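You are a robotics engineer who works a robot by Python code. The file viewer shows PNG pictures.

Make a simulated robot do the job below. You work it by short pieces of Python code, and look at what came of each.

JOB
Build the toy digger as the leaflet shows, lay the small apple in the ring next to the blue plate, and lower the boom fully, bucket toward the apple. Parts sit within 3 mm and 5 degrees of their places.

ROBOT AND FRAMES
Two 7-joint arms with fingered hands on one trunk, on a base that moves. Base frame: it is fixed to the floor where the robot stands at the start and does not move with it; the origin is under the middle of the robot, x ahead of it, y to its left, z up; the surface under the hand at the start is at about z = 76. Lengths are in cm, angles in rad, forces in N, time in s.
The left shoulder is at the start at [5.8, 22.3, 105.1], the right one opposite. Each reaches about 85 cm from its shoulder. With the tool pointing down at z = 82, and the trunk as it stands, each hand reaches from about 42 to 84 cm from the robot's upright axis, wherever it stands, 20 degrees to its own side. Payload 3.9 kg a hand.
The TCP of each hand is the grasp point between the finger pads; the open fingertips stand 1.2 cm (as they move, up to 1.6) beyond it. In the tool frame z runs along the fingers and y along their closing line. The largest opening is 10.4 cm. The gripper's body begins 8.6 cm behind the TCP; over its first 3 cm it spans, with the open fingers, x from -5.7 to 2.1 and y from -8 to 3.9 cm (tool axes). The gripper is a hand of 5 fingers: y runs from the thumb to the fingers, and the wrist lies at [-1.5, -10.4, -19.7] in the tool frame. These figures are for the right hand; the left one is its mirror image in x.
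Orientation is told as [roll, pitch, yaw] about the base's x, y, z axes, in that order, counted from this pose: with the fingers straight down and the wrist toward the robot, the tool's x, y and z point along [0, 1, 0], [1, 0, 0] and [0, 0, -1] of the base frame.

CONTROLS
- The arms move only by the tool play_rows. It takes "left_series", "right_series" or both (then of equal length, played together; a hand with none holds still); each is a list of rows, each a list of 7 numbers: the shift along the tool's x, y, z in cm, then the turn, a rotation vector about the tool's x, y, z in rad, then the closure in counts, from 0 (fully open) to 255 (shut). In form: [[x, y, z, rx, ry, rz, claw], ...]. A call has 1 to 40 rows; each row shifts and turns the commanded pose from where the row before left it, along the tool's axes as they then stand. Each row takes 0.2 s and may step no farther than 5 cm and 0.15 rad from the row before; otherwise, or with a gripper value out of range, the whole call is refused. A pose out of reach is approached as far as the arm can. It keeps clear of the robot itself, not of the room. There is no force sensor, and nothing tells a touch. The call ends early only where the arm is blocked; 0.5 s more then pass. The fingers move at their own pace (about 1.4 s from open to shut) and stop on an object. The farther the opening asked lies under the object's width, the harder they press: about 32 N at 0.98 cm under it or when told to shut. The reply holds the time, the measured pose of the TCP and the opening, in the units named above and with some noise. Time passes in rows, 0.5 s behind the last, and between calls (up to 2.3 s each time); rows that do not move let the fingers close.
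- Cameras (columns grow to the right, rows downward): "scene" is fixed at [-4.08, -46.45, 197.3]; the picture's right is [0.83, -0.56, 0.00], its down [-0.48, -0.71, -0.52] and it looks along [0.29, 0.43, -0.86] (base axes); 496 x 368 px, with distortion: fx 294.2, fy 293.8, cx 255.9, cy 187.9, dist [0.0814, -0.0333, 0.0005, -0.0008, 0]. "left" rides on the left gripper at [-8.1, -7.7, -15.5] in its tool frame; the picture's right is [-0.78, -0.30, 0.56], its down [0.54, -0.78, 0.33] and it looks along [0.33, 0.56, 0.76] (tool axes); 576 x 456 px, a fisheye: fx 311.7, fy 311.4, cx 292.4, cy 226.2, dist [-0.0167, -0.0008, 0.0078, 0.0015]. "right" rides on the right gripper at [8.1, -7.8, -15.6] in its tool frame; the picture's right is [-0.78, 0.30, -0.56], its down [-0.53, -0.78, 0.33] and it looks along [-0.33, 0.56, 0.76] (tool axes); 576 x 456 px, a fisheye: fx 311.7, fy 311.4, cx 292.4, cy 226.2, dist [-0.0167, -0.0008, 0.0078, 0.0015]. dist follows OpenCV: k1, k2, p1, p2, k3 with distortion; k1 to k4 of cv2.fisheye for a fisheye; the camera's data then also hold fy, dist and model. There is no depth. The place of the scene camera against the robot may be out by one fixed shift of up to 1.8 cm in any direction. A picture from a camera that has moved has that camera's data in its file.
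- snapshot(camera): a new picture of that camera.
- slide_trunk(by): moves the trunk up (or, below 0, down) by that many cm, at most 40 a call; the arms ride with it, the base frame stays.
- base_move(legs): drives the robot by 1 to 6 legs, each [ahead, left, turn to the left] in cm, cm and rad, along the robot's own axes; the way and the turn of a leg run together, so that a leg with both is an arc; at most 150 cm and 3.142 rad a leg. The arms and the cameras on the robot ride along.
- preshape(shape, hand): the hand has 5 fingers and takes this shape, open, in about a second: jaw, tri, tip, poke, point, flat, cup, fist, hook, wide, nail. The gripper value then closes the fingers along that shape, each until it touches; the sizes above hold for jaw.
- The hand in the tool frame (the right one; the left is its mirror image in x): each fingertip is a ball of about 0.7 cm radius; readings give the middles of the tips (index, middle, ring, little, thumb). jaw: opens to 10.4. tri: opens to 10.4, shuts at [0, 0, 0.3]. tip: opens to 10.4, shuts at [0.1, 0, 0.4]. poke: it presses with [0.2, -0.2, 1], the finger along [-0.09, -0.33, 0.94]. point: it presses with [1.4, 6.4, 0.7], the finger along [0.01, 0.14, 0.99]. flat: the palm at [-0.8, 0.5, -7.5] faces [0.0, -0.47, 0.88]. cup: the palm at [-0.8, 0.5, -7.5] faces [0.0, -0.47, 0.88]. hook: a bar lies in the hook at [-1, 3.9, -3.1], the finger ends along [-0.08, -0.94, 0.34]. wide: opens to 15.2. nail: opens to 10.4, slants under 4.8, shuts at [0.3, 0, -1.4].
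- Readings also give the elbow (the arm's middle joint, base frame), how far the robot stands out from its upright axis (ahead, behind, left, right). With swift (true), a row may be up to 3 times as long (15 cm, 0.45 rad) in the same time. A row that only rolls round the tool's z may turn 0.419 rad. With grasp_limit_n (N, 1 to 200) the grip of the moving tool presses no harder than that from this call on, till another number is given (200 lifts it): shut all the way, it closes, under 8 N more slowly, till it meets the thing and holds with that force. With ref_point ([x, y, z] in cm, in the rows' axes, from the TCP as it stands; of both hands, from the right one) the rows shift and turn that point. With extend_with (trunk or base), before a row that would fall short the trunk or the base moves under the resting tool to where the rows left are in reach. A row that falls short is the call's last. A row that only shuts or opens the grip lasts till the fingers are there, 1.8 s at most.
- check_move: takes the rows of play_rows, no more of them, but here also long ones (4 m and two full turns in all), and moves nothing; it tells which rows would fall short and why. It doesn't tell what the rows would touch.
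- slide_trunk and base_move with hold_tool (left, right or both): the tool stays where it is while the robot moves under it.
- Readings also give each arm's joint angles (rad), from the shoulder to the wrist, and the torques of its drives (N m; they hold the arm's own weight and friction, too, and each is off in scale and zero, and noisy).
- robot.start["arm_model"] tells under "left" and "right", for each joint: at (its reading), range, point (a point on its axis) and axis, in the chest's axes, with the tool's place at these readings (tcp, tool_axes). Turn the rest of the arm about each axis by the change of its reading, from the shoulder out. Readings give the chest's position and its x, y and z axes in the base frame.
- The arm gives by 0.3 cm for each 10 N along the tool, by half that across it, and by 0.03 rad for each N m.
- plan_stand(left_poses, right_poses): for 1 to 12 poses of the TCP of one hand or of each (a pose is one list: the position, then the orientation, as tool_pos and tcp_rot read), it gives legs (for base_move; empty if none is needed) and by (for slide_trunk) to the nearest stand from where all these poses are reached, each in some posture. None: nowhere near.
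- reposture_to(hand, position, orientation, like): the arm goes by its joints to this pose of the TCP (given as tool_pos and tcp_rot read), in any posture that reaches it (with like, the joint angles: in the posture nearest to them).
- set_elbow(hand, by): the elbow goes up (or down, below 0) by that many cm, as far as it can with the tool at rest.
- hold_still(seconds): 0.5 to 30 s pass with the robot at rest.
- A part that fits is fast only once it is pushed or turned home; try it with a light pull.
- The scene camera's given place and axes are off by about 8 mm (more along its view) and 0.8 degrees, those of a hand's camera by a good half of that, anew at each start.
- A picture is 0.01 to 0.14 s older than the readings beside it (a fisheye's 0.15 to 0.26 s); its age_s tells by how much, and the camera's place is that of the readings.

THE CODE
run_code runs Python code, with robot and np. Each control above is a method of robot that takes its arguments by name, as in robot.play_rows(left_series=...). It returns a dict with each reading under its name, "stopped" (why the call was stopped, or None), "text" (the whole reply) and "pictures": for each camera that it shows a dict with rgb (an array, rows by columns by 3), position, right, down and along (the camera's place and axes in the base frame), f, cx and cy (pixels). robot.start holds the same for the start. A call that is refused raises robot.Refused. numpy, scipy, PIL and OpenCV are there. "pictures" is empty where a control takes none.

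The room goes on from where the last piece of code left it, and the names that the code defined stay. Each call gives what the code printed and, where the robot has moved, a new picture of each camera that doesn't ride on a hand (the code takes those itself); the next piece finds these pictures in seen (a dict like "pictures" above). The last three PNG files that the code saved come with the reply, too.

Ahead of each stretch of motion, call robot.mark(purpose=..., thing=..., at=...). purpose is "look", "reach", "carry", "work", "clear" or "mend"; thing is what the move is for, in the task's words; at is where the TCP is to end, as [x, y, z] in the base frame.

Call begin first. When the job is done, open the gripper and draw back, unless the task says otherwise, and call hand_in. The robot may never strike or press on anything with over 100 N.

Request:
begin()

```text
The code runs in /workdir/runs/start0.
time: 0.0
left_tool_pos: [32.01, 38.04, 106.62]
left_tcp_rot: [-0.001, 0.0, -0.001]
left_opening: 10.37
left_shape: jaw
left_fingertips: [[-0.57, 5.83, 0.31], [1.06, 5.87, 0.41], [2.73, 5.99, 0.09], [4.31, 5.75, -1.9], [-0.03, -5.91, 0.19]]
left_joint angles: [0.318, 1.518, 0.815, 2.224, 1.73, -1.852, 0.642]
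left_joint torques: [3.63, 12.62, 3.89, -1.89, -0.45, 0.47, 0.1]
left_elbow: [7.37, 55.0, 105.31]
right_tool_pos: [43.54, 3.79, 108.64]
right_tcp_rot: [-0.003, 0.001, 0.0]
right_opening: 10.35
right_shape: jaw
right_fingertips: [[0.55, 5.88, 0.34], [-1.13, 5.9, 0.46], [-2.82, 5.82, 0.01], [-4.28, 5.68, -1.89], [0.0, -5.84, 0.15]]
right_joint angles: [2.122, 0.176, -1.204, 1.754, -1.778, 1.923, -1.648]
right_joint torques: [13.35, 0.77, 5.12, -2.05, -0.75, 0.04, -0.08]
right_elbow: [35.69, -26.4, 118.16]
trunk travel left (down, up): [-17.5, 21.6]
robot x, y, heading: [0.08, -0.27, 0.002]
stands out: [51.1, 42.4, 62.1, 32.1]
chest position: [1.93, 0.22, 105.64]
chest axes: [[0.9859, -0.0003, -0.1674], [0.0, 1.0, -0.002], [0.1674, 0.002, 0.9859]]
at 0 s; pictures: scene
```

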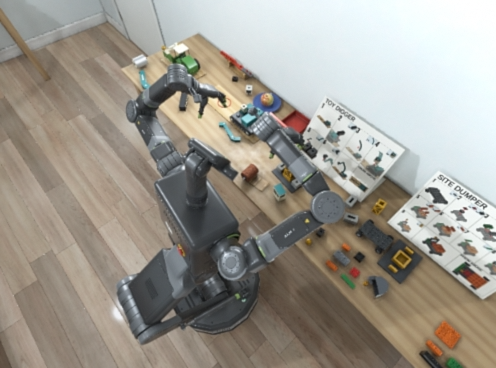

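```python
from PIL import Image
import cv2
print(robot.start.keys())
print(robot.start['arm_model'])
def save(p,name,scale=1):
    im=Image.fromarray(p['rgb'])
    if scale!=1: im=im.resize((int(im.width*scale),int(im.height*scale)),Image.LANCZOS)
    im.save(name)
P={}
for c in ['scene','left','right']:
    r=robot.snapshot(camera=c)
    p=r['pictures'][c]
    P[c]=p
    print(c,{k:v for k,v in p.items() if k!='rgb'})
    save(p,c+'0.png',3 if c=='scene' else 2)
```

```text
dict_keys(['stopped', 'text', 'time', 'left_tool_pos', 'left_tcp_rot', 'left_opening', 'left_shape', 'left_fingertips', 'left_joint angles', 'left_joint torques', 'left_elbow', 'right_tool_pos', 'right_tcp_rot', 'right_opening', 'right_shape', 'right_fingertips', 'right_joint angles', 'right_joint torques', 'right_elbow', 'trunk travel left (down, up)', 'robot x, y, heading', 'stands out', 'chest position', 'chest axes', 'pictures', 'arm_model'])
{'left': {'at': [0.31678, 1.51774, 0.81489, 2.22355, 1.72962, -1.85145, 0.64176], 'range': [[-1.15192, 2.96706], [-0.40143, 2.56563], [-2.56563, 2.56563], [0.03491, 2.51327], [-2.86234, 2.86234], [-2.00713, 2.00713], [-3.00197, 3.00197]], 'point': [[3.89, 15.14, 0.08], [3.89, 22.09, 0.09], [4.05, 31.91, -0.38], [5.27, 54.88, 0.32], [8.98, 50.93, 8.58], [15.71, 39.06, 23.96], [19.71, 39.07, 20.18]], 'axis': [[0.0003, -1.0, -0.002], [0.9499, -0.0003, 0.3124], [-0.0162, -0.9987, 0.0484], [0.9053, -0.0353, -0.4234], [-0.3274, 0.5773, -0.7481], [-0.4106, -0.7999, -0.4376], [-0.7271, -0.0025, 0.6866]], 'slides': [False, False, False, False, False, False, False], 'tcp': [29.31, 37.62, 6.26], 'tool_axes': [[-0.0005, 1.0, 0.003], [0.9859, 0.0, 0.1675], [0.1675, 0.0031, -0.9859]]}, 'right': {'at': [2.12249, 0.17558, -1.20358, 1.75388, -1.77919, 1.92318, -1.64829], 'range':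 [[-1.15192, 2.96706], [-0.40143, 2.56563], [-2.56563, 2.56563], [0.03491, 2.51327], [-2.86234, 2.86234], [-2.00713, 2.00713], [-3.00197, 3.00197]], 'point': [[3.9, -15.57, 0.02], [3.9, -22.52, 0.01], [12.14, -24.24, 5.08], [31.26, -26.43, 17.71], [30.94, -17.4, 21.7], [26.79, 1.83, 27.72], [30.79, 1.84, 23.94]], 'axis': [[0.0003, -1.0, -0.002], [0.5249, 0.0019, -0.8511], [0.8381, -0.1755, 0.5165], [-0.5432, -0.3553, 0.7607], [-0.2017, 0.9348, 0.2925], [-0.685, 0.0788, -0.7242], [0.7266, 0.0025, -0.687]], 'slides': [False, False, False, False, False, False, False], 'tcp': [40.38, 3.39, 10.02], 'tool_axes': [[-0.0008, 1.0, 0.0028], [0.986, 0.0003, 0.1668], [0.1668, 0.0029, -0.986]]}}
scene {'position': array([ -4.08, -46.45, 197.3 ]), 'right': array([ 0.8271, -0.5621,  0.    ]), 'down': array([-0.481 , -0.7078, -0.5173]), 'along': array([ 0.2908,  0.4279, -0.8558]), 'f': 294.2, 'cx': 255.9, 'cy': 187.9, 'fy': 293.8, 'dist': array([ 0.0814, -0.0333,  0.0005, -0.0008,  0.    ]), 'model': 'radial', 'age_s': 0.121}
left {'position': array([ 24.38,  30.04, 122.09]), 'right': array([-0.2959, -0.7776, -0.5549]), 'down': array([-0.777 ,  0.5338, -0.3336]), 'along': array([ 0.5555,  0.3324, -0.7621]), 'f': 311.7, 'cx': 292.4, 'cy': 226.2, 'fy': 311.4, 'dist': array([-0.0167, -0.0008,  0.0078,  0.0015]), 'model': 'fisheye', 'age_s': 0.252}
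right {'position': array([ 35.71,  11.92, 124.15]), 'right': array([ 0.2965, -0.7752,  0.5578]), 'down': array([-0.7771, -0.5353, -0.3308]), 'along': array([ 0.5551, -0.3354, -0.7612]), 'f': 311.7, 'cx': 292.4, 'cy': 226.2, 'fy': 311.4, 'dist': array([-0.0167, -0.0008,  0.0078,  0.0015]), 'model': 'fisheye', 'age_s': 0.183}
at 0 s; pictures: scene0.png, left0.png, right0.png
```

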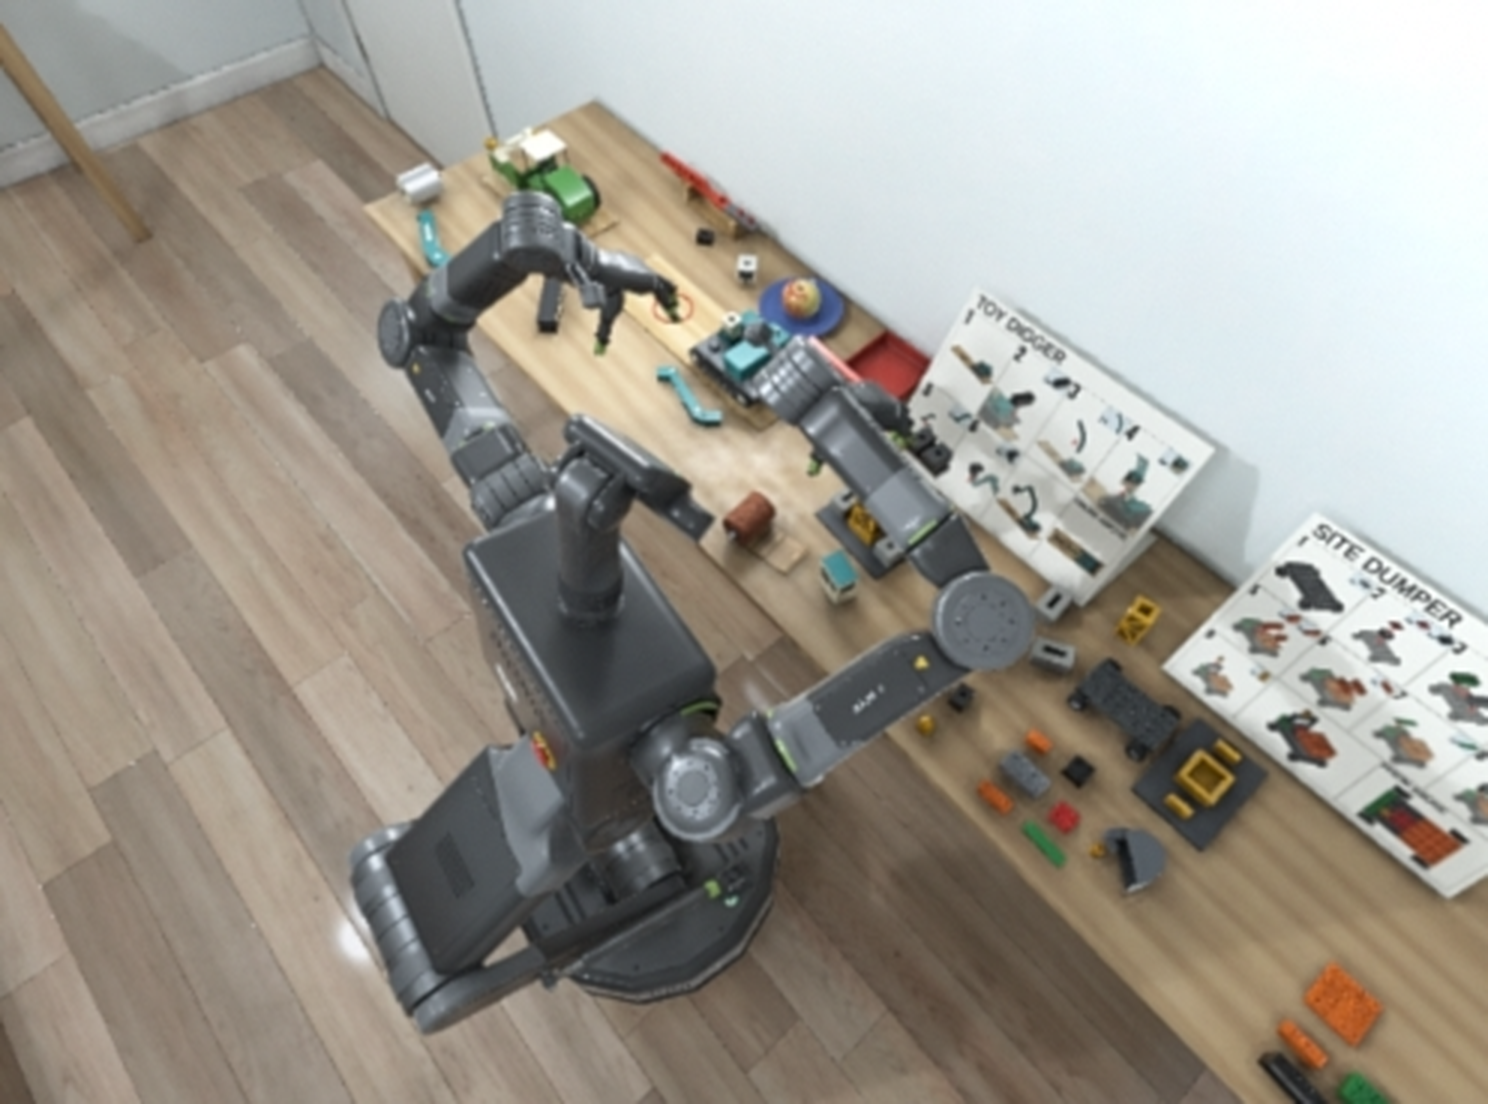

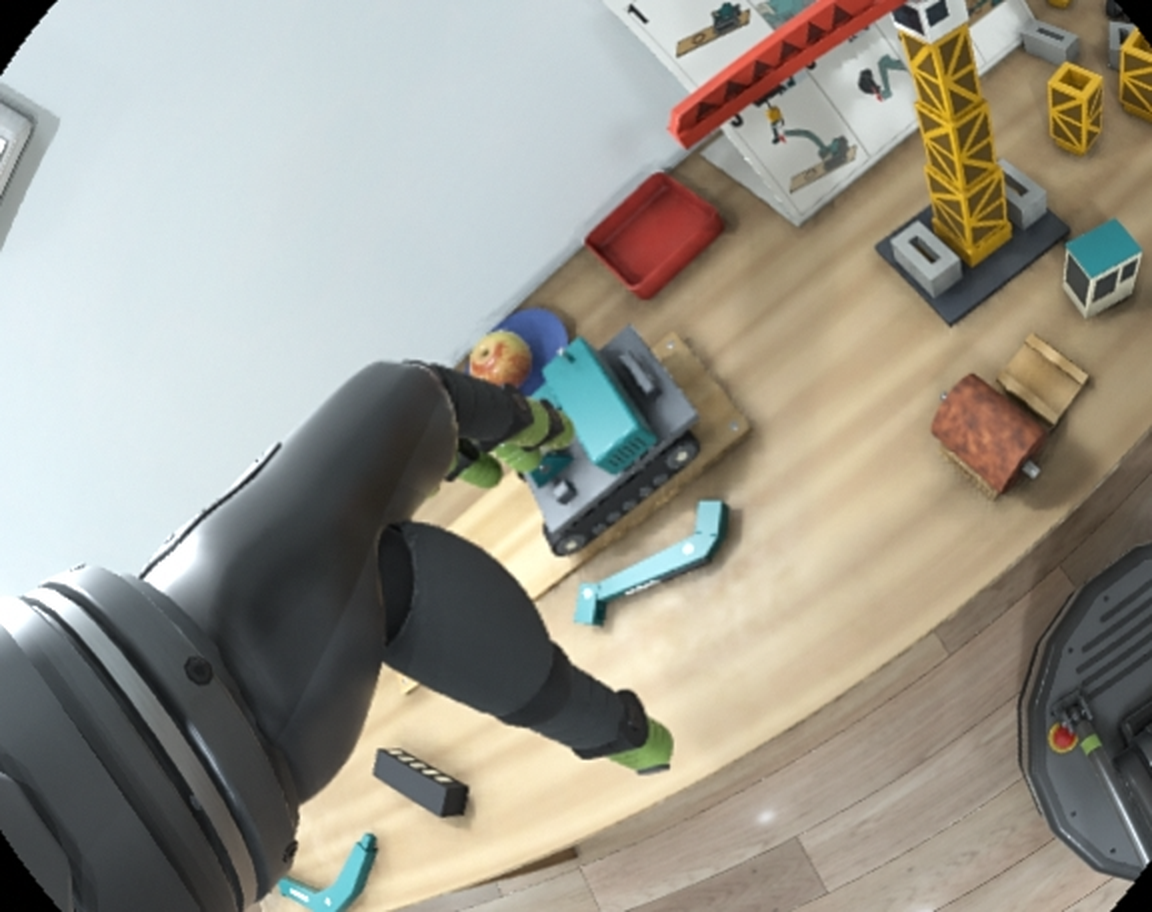

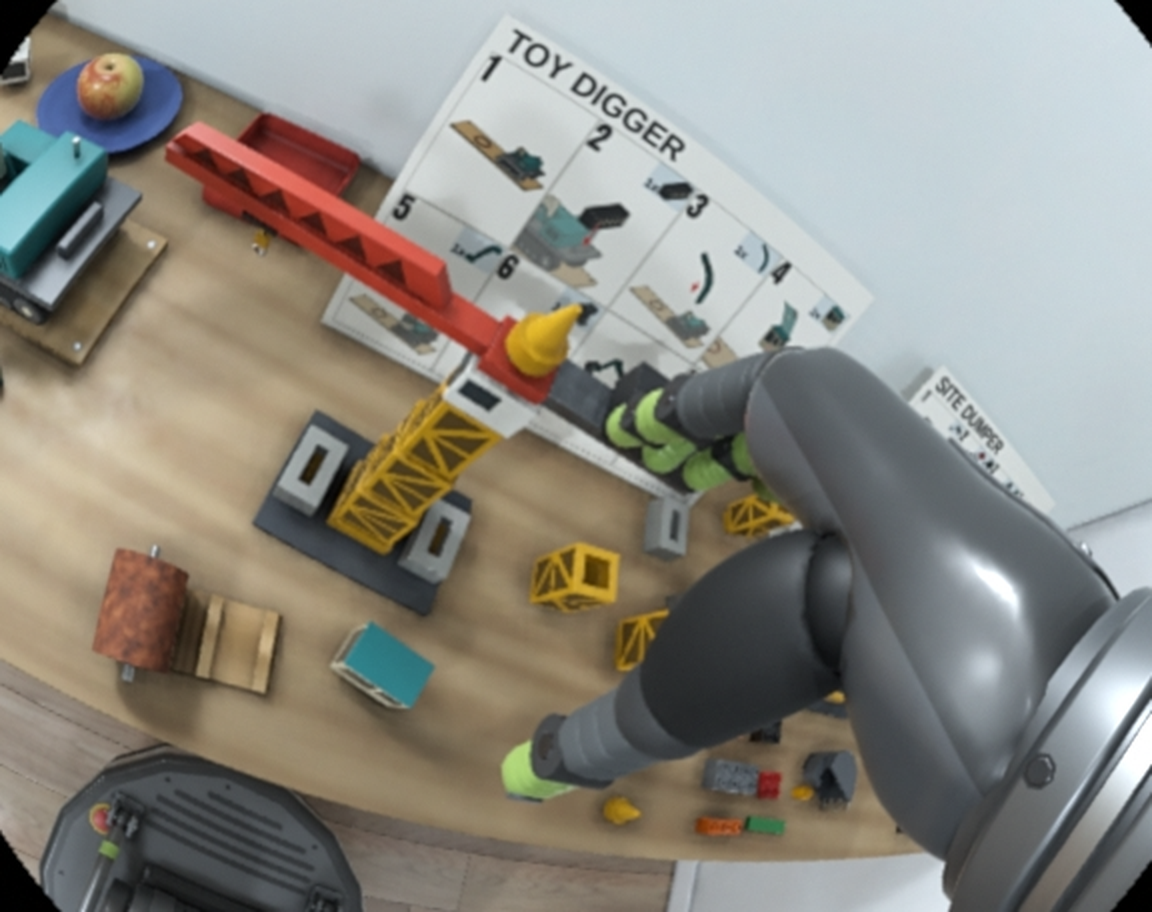

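```python
from scipy.spatial.transform import Rotation as Rot
def ray(p,u,v):
    K=np.array([[p['f'],0,p['cx']],[0,p['fy'],p['cy']],[0,0,1.]])
    pt=np.array([[[u,v]]],float)
    if p['model']=='fisheye':
        xd=(u-p['cx'])/p['f']; yd=(v-p['cy'])/p['fy']; td=np.hypot(xd,yd); k=p['dist']; t=td
        for _ in range(20):
            t2=t*t; f=t*(1+k[0]*t2+k[1]*t2**2+k[2]*t2**3+k[3]*t2**4)-td
            t-=f/(1+3*k[0]*t2+5*k[1]*t2**2+7*k[2]*t2**3+9*k[3]*t2**4)
        s=np.sin(t)/max(td,1e-9); c=np.array([xd*s,yd*s,np.cos(t)])
    else:
        x,y=cv2.undistortPoints(pt,K,p['dist'])[0,0]; c=np.array([x,y,1.])
    d=c[0]*p['right']+c[1]*p['down']+c[2]*p['along']
    return d/np.linalg.norm(d)
def proj(p,X):
    X=np.asarray(X,float); D=X-p['position']
    x=D@p['right'];y=D@p['down'];z=D@p['along'];k=p['dist']
    if p['model']=='fisheye':
        r=np.hypot(x,y); t=np.arctan2(r,z); t2=t*t
        td=t*(1+k[0]*t2+k[1]*t2**2+k[2]*t2**3+k[3]*t2**4)
        xd=x/np.maximum(r,1e-9)*td; yd=y/np.maximum(r,1e-9)*td
    else:
        a=x/z;b=y/z;r2=a*a+b*b;rad=1+k[0]*r2+k[1]*r2**2+k[4]*r2**3
        xd=a*rad+2*k[2]*a*b+k[3]*(r2+2*a*a); yd=b*rad+k[2]*(r2+2*b*b)+2*k[3]*a*b
    return np.stack([p['f']*xd+p['cx'],p['fy']*yd+p['cy']],-1)
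def onz(p,u,v,z):
    d=ray(p,u,v); return p['position']+d*(z-p['position'][2])/d[2]
def tri(*obs):
    A=np.zeros((3,3));b=np.zeros(3)
    for p,u,v in obs:
        d=ray(p,u,v);M=np.eye(3)-np.outer(d,d);A+=M;b+=M@p['position']
    X=np.linalg.solve(A,b)
    return X,[np.round(proj(p,X)-[u,v],1) for p,u,v in obs]
def planeview(p,o,ex,ey,w,h,s):
    # o: top-left 3D, ex, ey unit vectors, w,h in cm, s px/cm
    U,V=np.meshgrid((np.arange(int(w*s))+.5)/s,(np.arange(int(h*s))+.5)/s)
    X=np.asarray(o,float)+U[...,None]*np.asarray(ex,float)+V[...,None]*np.asarray(ey,float)
    uv=proj(p,X).astype(np.float32)
    return cv2.remap(p['rgb'],uv[...,0],uv[...,1],cv2.INTER_CUBIC)
def top(p,x0,x1,y0,y1,z,s=12,grid=5):
    im=planeview(p,[x1,y1,z],[0,-1,0],[-1,0,0],y1-y0,x1-x0,s).copy()
    if grid:
        for x in np.arange(np.ceil(x0/grid)*grid,x1+.01,grid):
            for y in np.arange(np.ceil(y0/grid)*grid,y1+.01,grid):
                cv2.circle(im,(int((y1-y)*s),int((x1-x)*s)),1,(255,0,0),-1)
            cv2.putText(im,'%g'%x,(0,int((x1-x)*s)+4),0,0.4,(255,0,0),1)
        for y in np.arange(np.ceil(y0/grid)*grid,y1+.01,grid):
            cv2.putText(im,'%g'%y,(int((y1-y)*s)-8,10),0,0.4,(255,0,0),1)
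    return im
def crop(p,u0,v0,u1,v1,s,name=None,tick=10):
    im=cv2.resize(p['rgb'][v0:v1,u0:u1],None,fx=s,fy=s,interpolation=cv2.INTER_CUBIC)
    if tick:
        for u in range(-(-u0//tick)*tick,u1,tick):
            x=int((u-u0+.5)*s); cv2.line(im,(x,0),(x,6),(255,0,0),1); cv2.putText(im,str(u),(x-12,18),0,0.35,(255,0,0),1)
        for v in range(-(-v0//tick)*tick,v1,tick):
            y=int((v-v0+.5)*s); cv2.line(im,(0,y),(6,y),(255,0,0),1); cv2.putText(im,str(v),(8,y+4),0,0.35,(255,0,0),1)
    if name: Image.fromarray(im).save(name)
    return im
def sv(im,name): Image.fromarray(im).save(name)
def look(p,uv,fov,name=None,n=900,up=(0,0,1)):
    d=ray(p,*uv); r=np.cross(d,up); r/=np.linalg.norm(r); dn=np.cross(d,r)
    t=np.tan(np.radians(fov/2))
    im=planeview(p,p['position']+10*(d-t*r-t*dn),r,dn,20*t,20*t,n/(20*t))
    if name: sv(im,name)
    return im
look(P['right'],(300,125),55,'a.png',1100)
look(P['scene'],(352,148),24,'b.png',1100)
look(P['left'],(400,50),45,'c.png',1000)
```

```text
at 0 s; pictures: a.png, b.png, c.png
```

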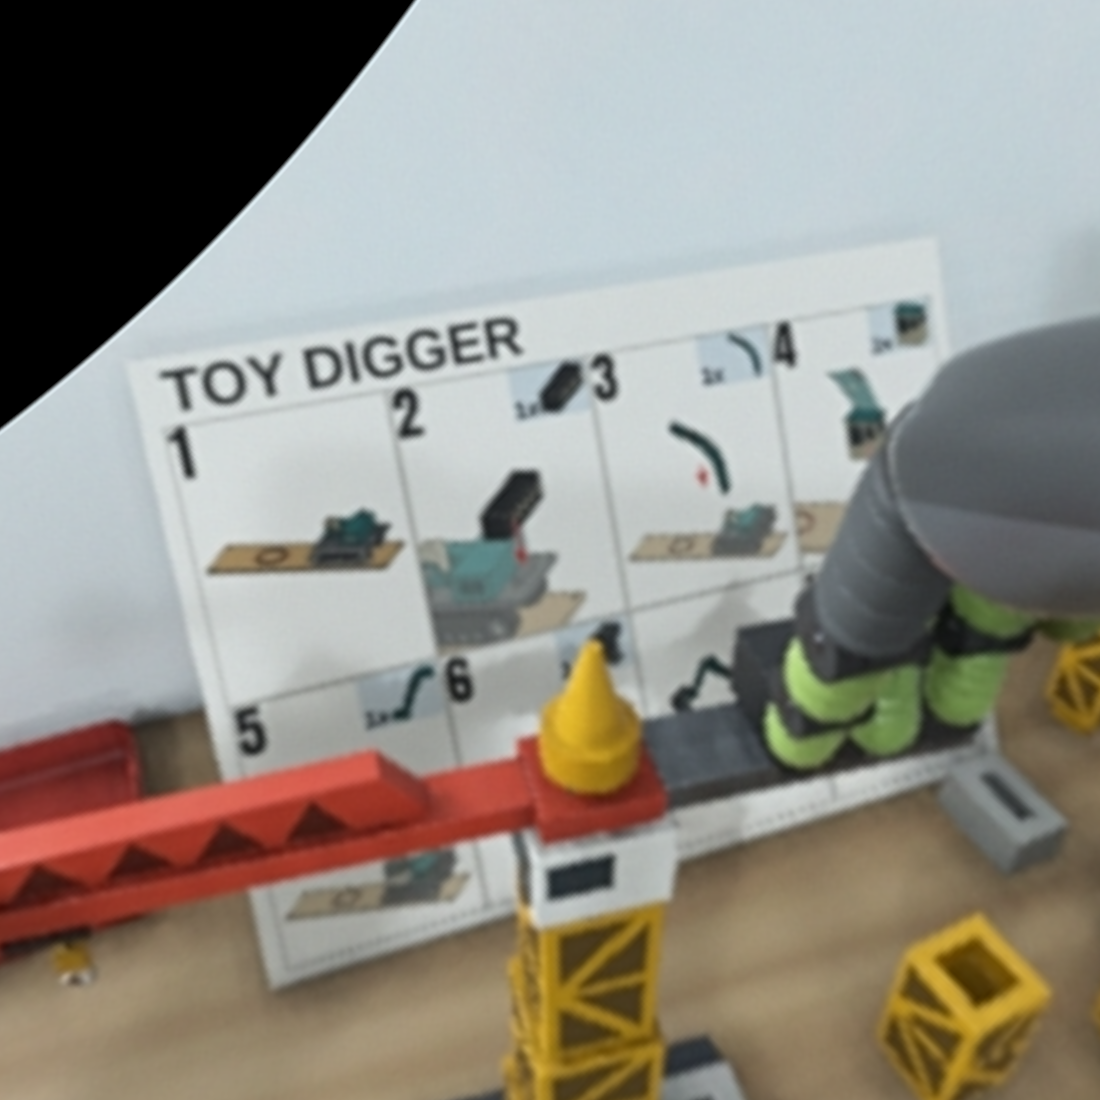

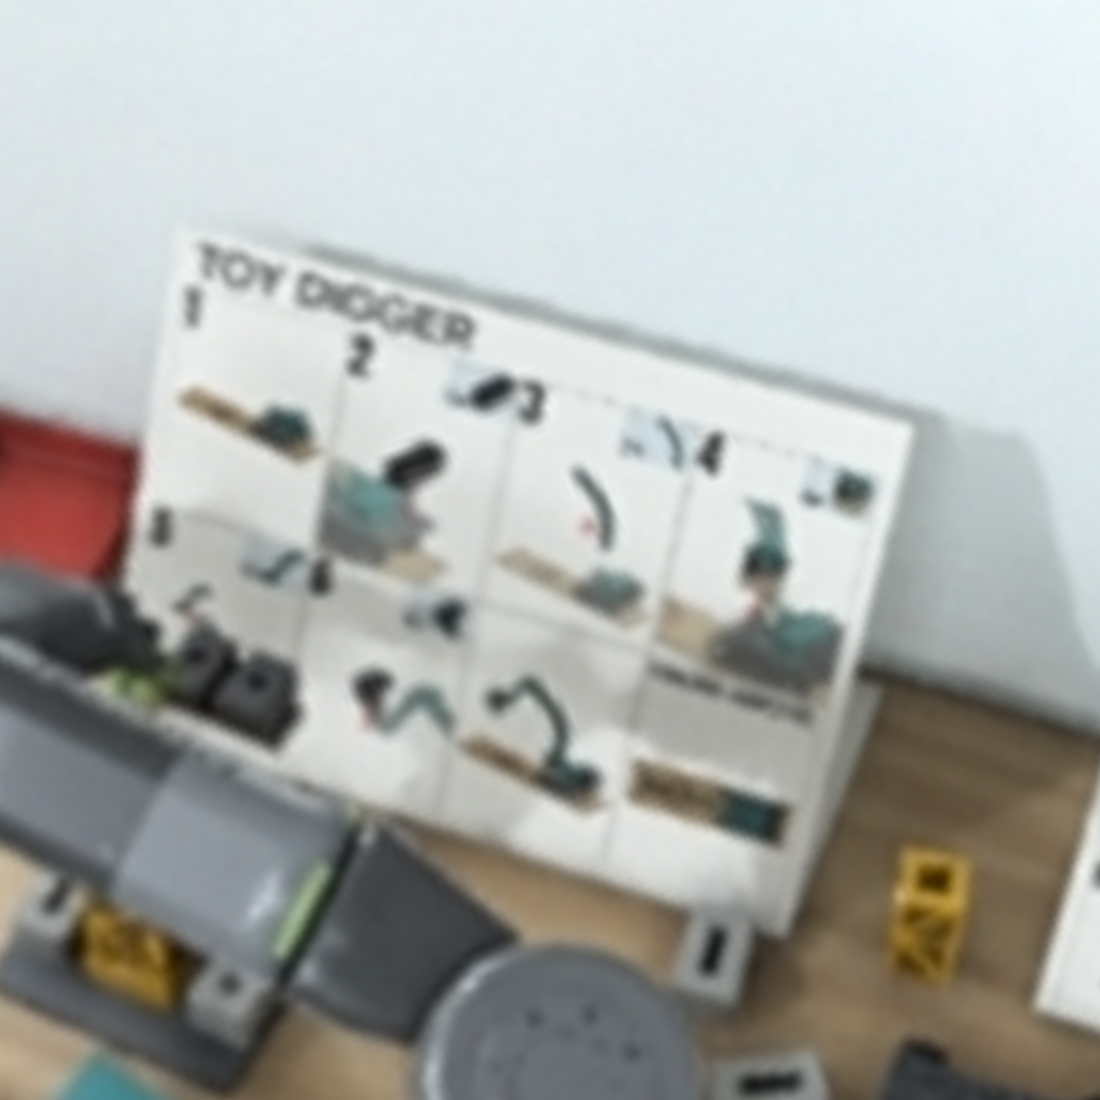

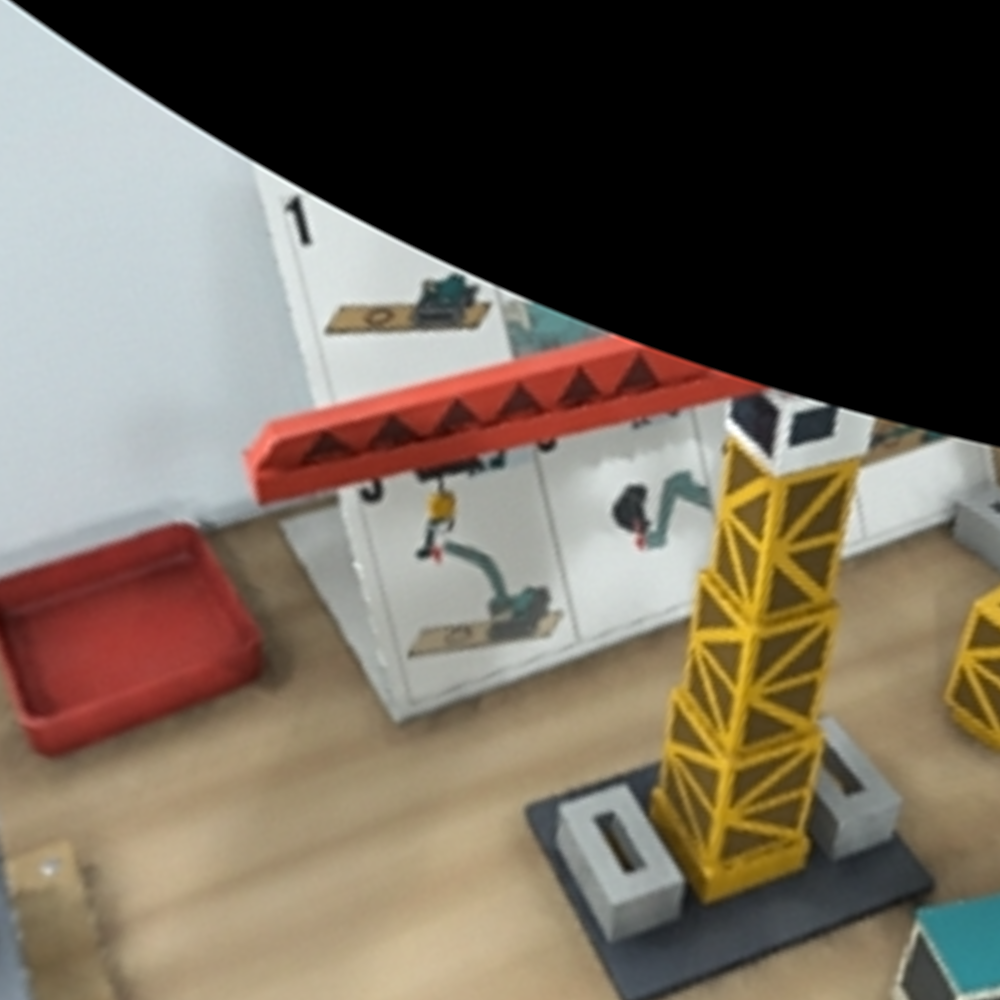

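```python
S=P['scene']
sv(top(S,15,85,-10,120,76,11,10),'a.png')
sv(top(S,15,85,-115,10,76,11,10),'b.png')
sv(top(P['left'],15,85,-20,90,76,12,10),'c.png')
```

```text
at 0 s; pictures: a.png, b.png, c.png
```

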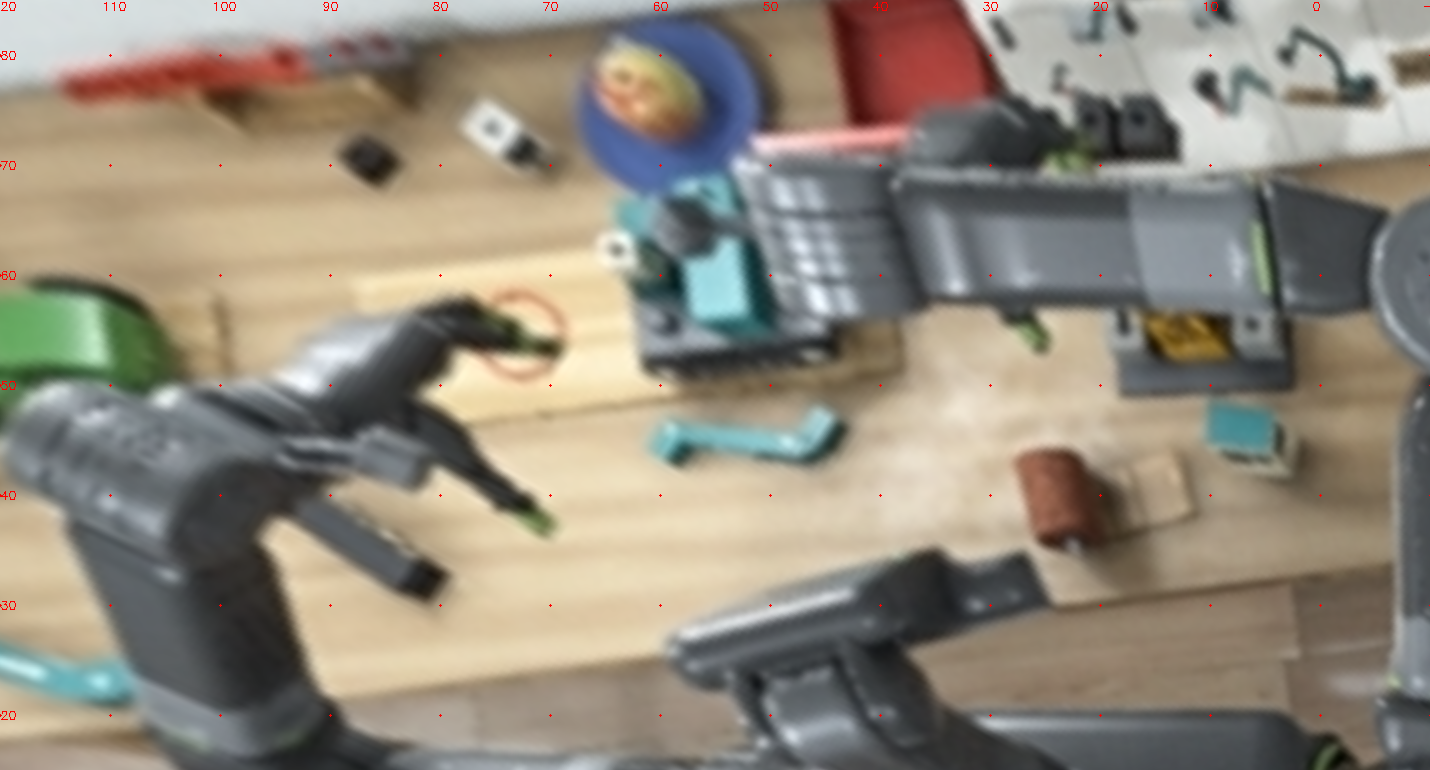

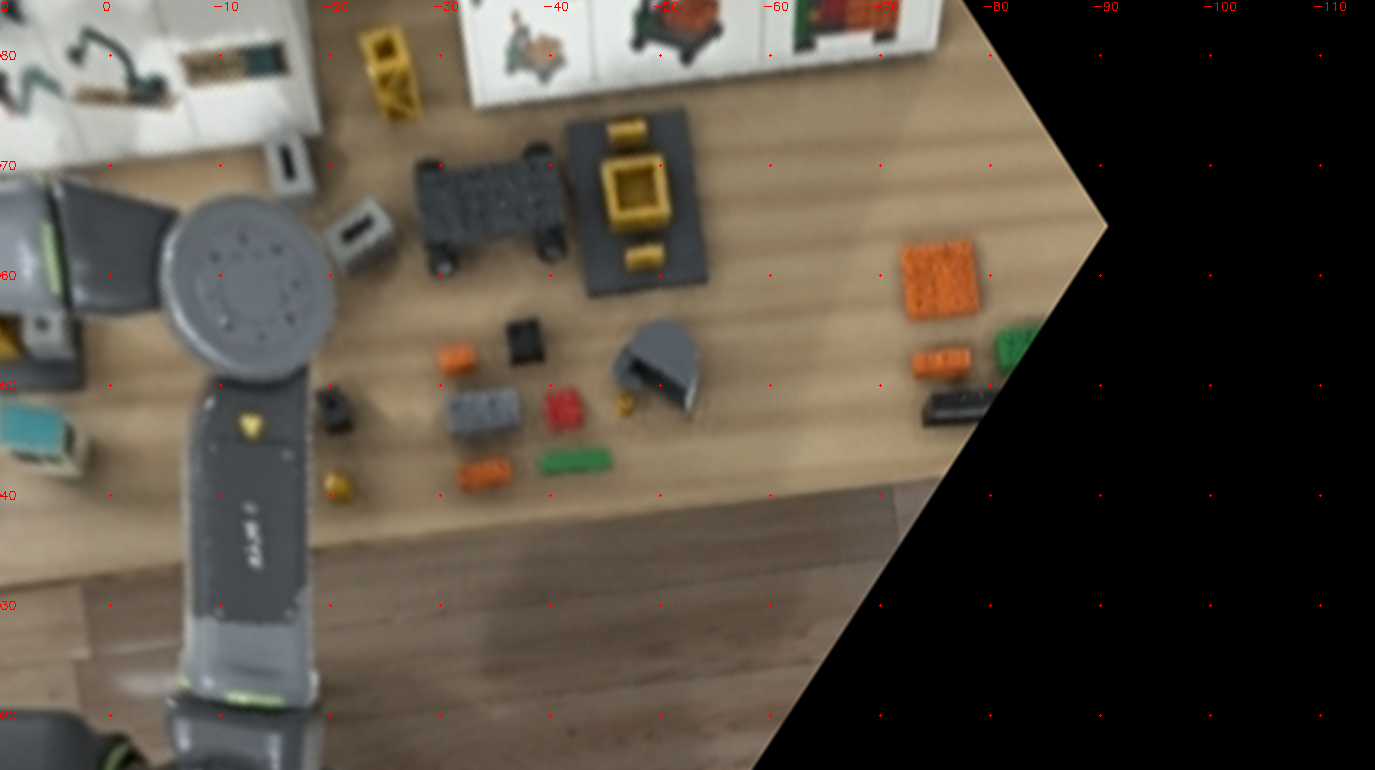

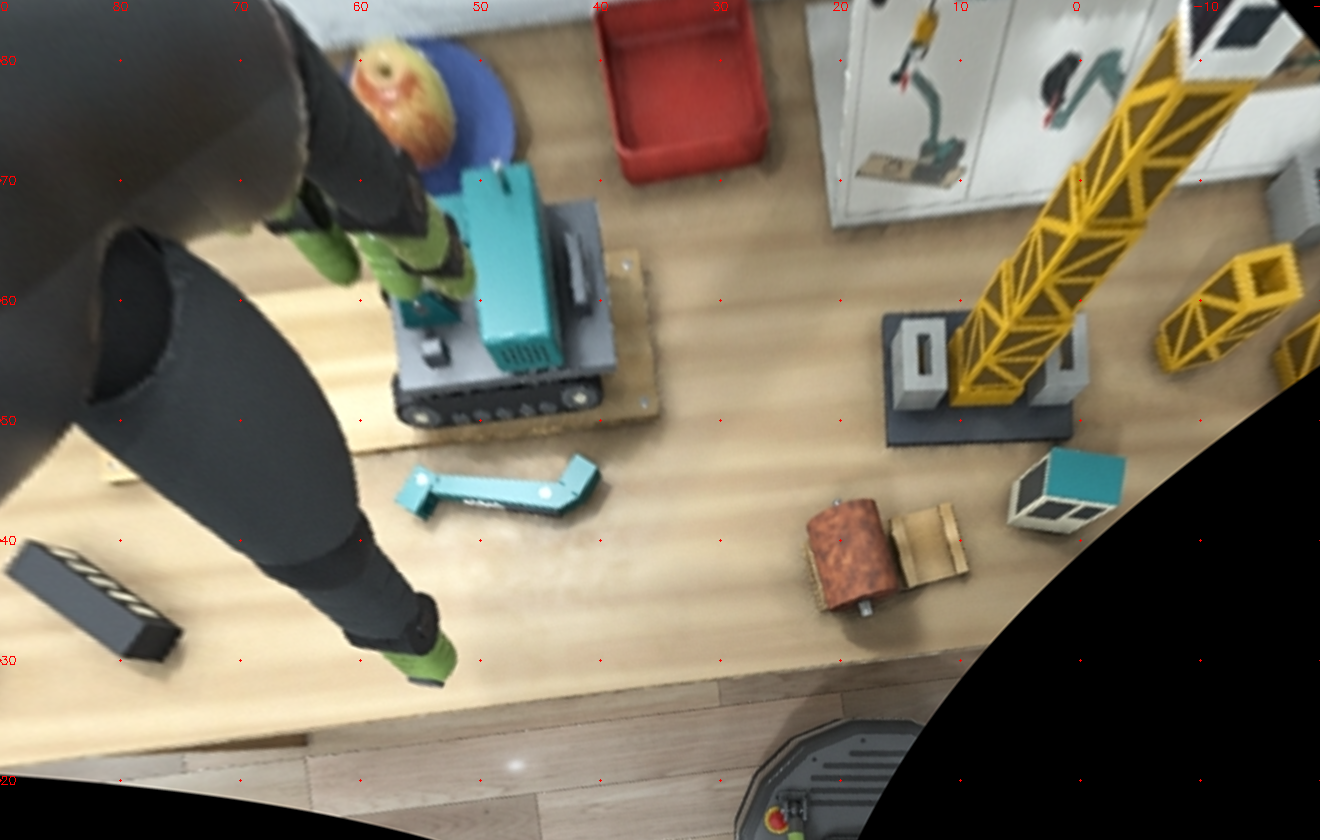

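```python
crop(S,110,25,290,150,7,'a.png')
crop(S,300,190,496,368,6,'b.png')
crop(P['right'],370,330,470,440,10,'c.png')
```

```text
at 0 s; pictures: a.png, b.png, c.png
```

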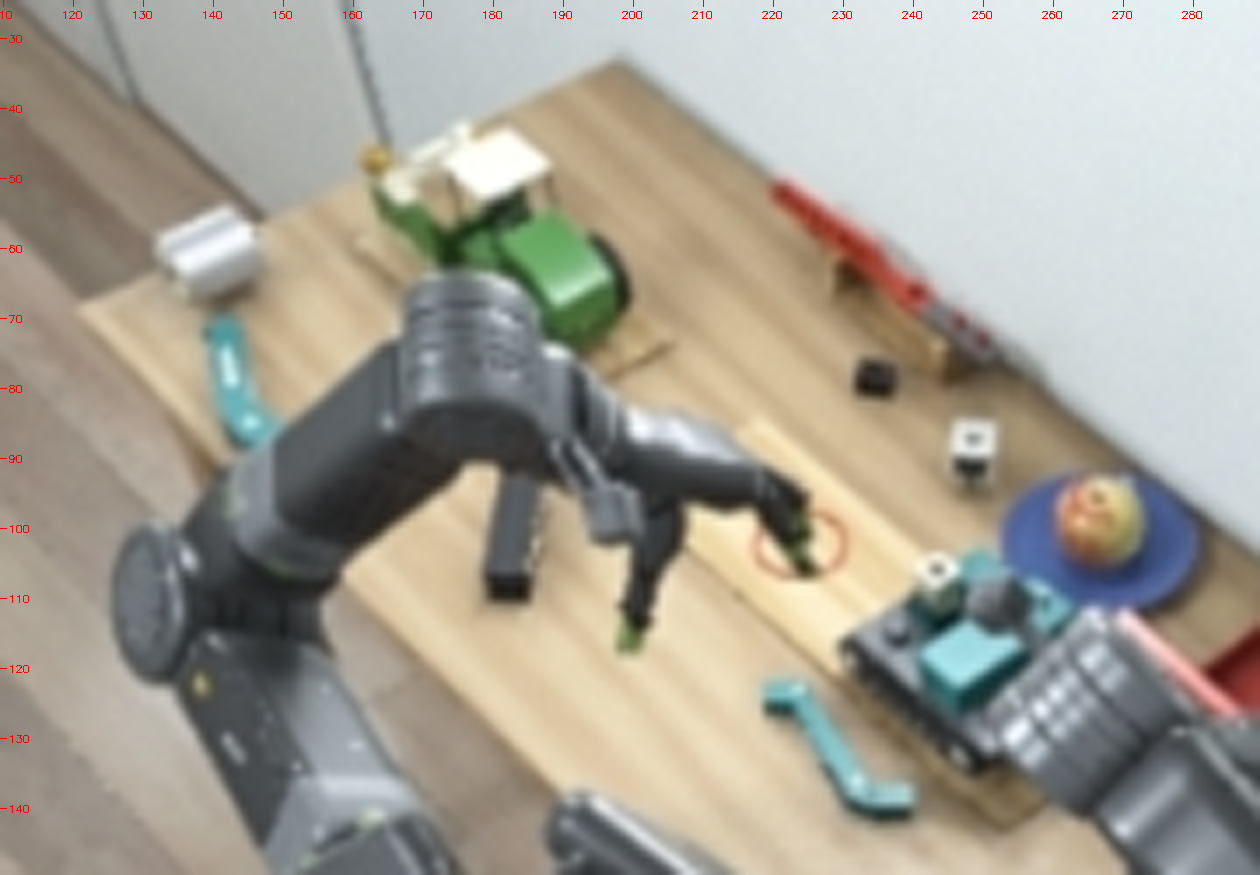

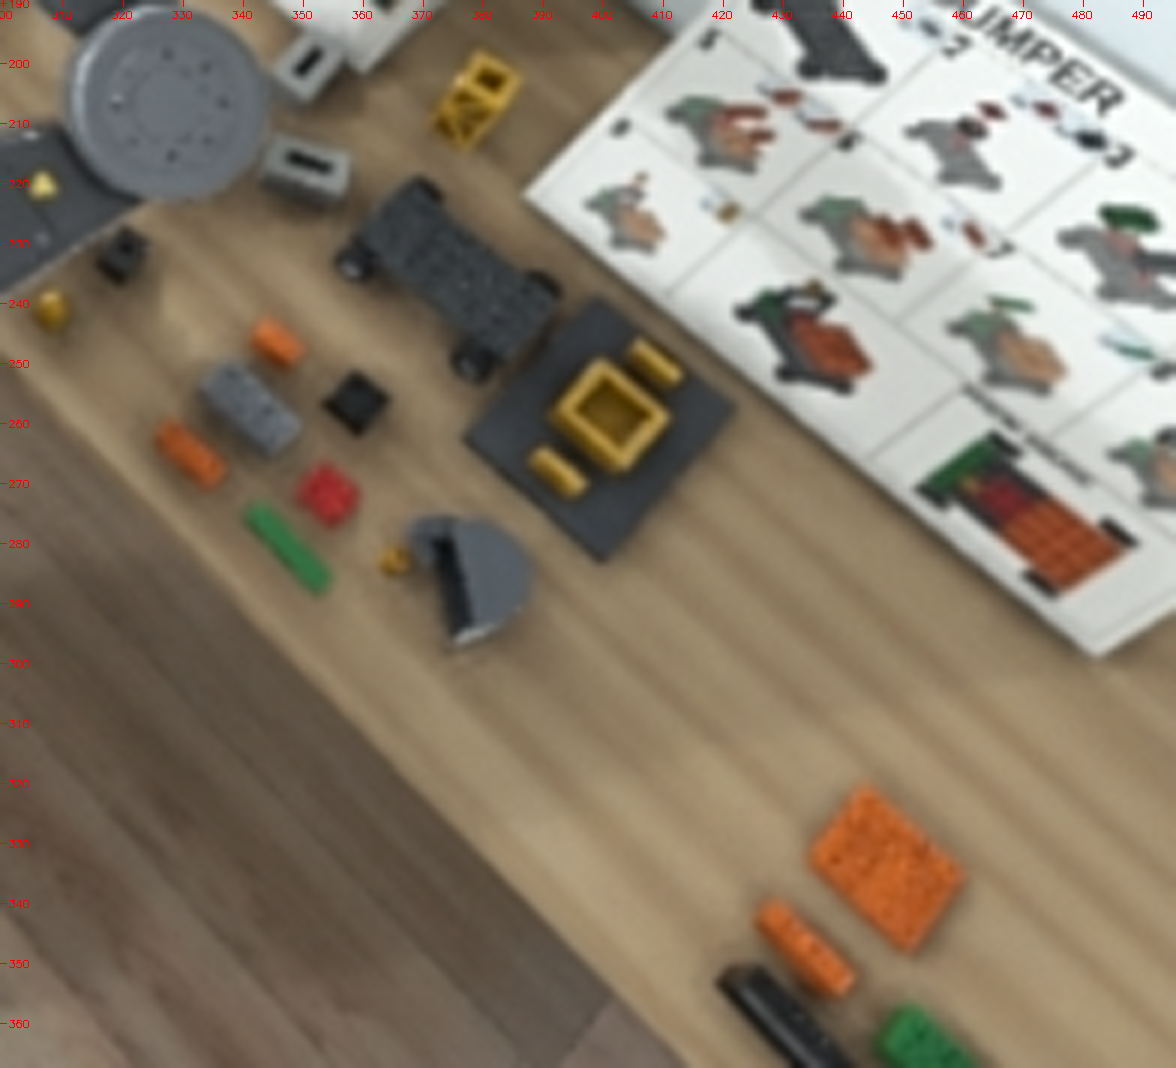

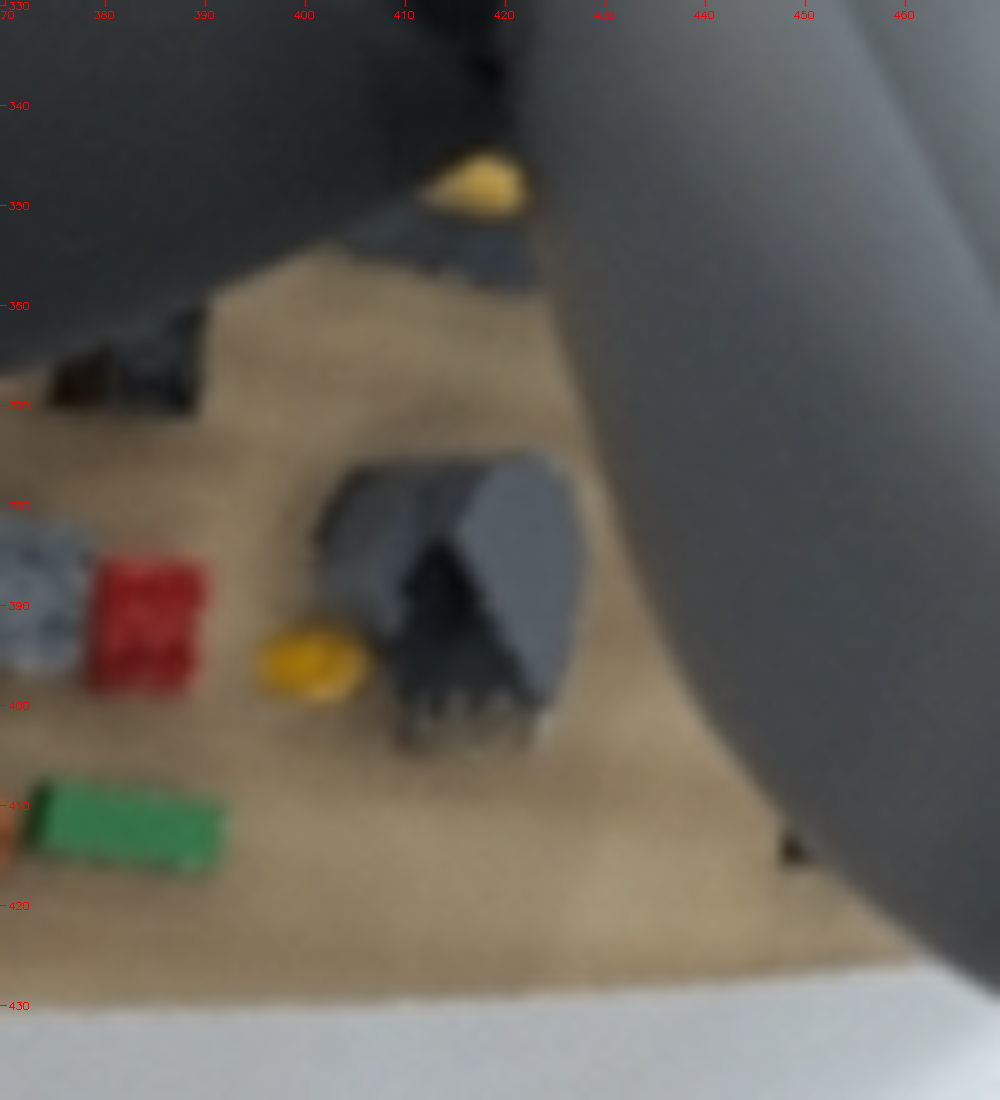

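```python
crop(P['left'],225,140,395,325,7,'a.png')
crop(P['right'],0,15,200,200,6,'b.png')
crop(P['left'],320,0,576,190,5,'c.png')
```

```text
at 0 s; pictures: a.png, b.png, c.png
```

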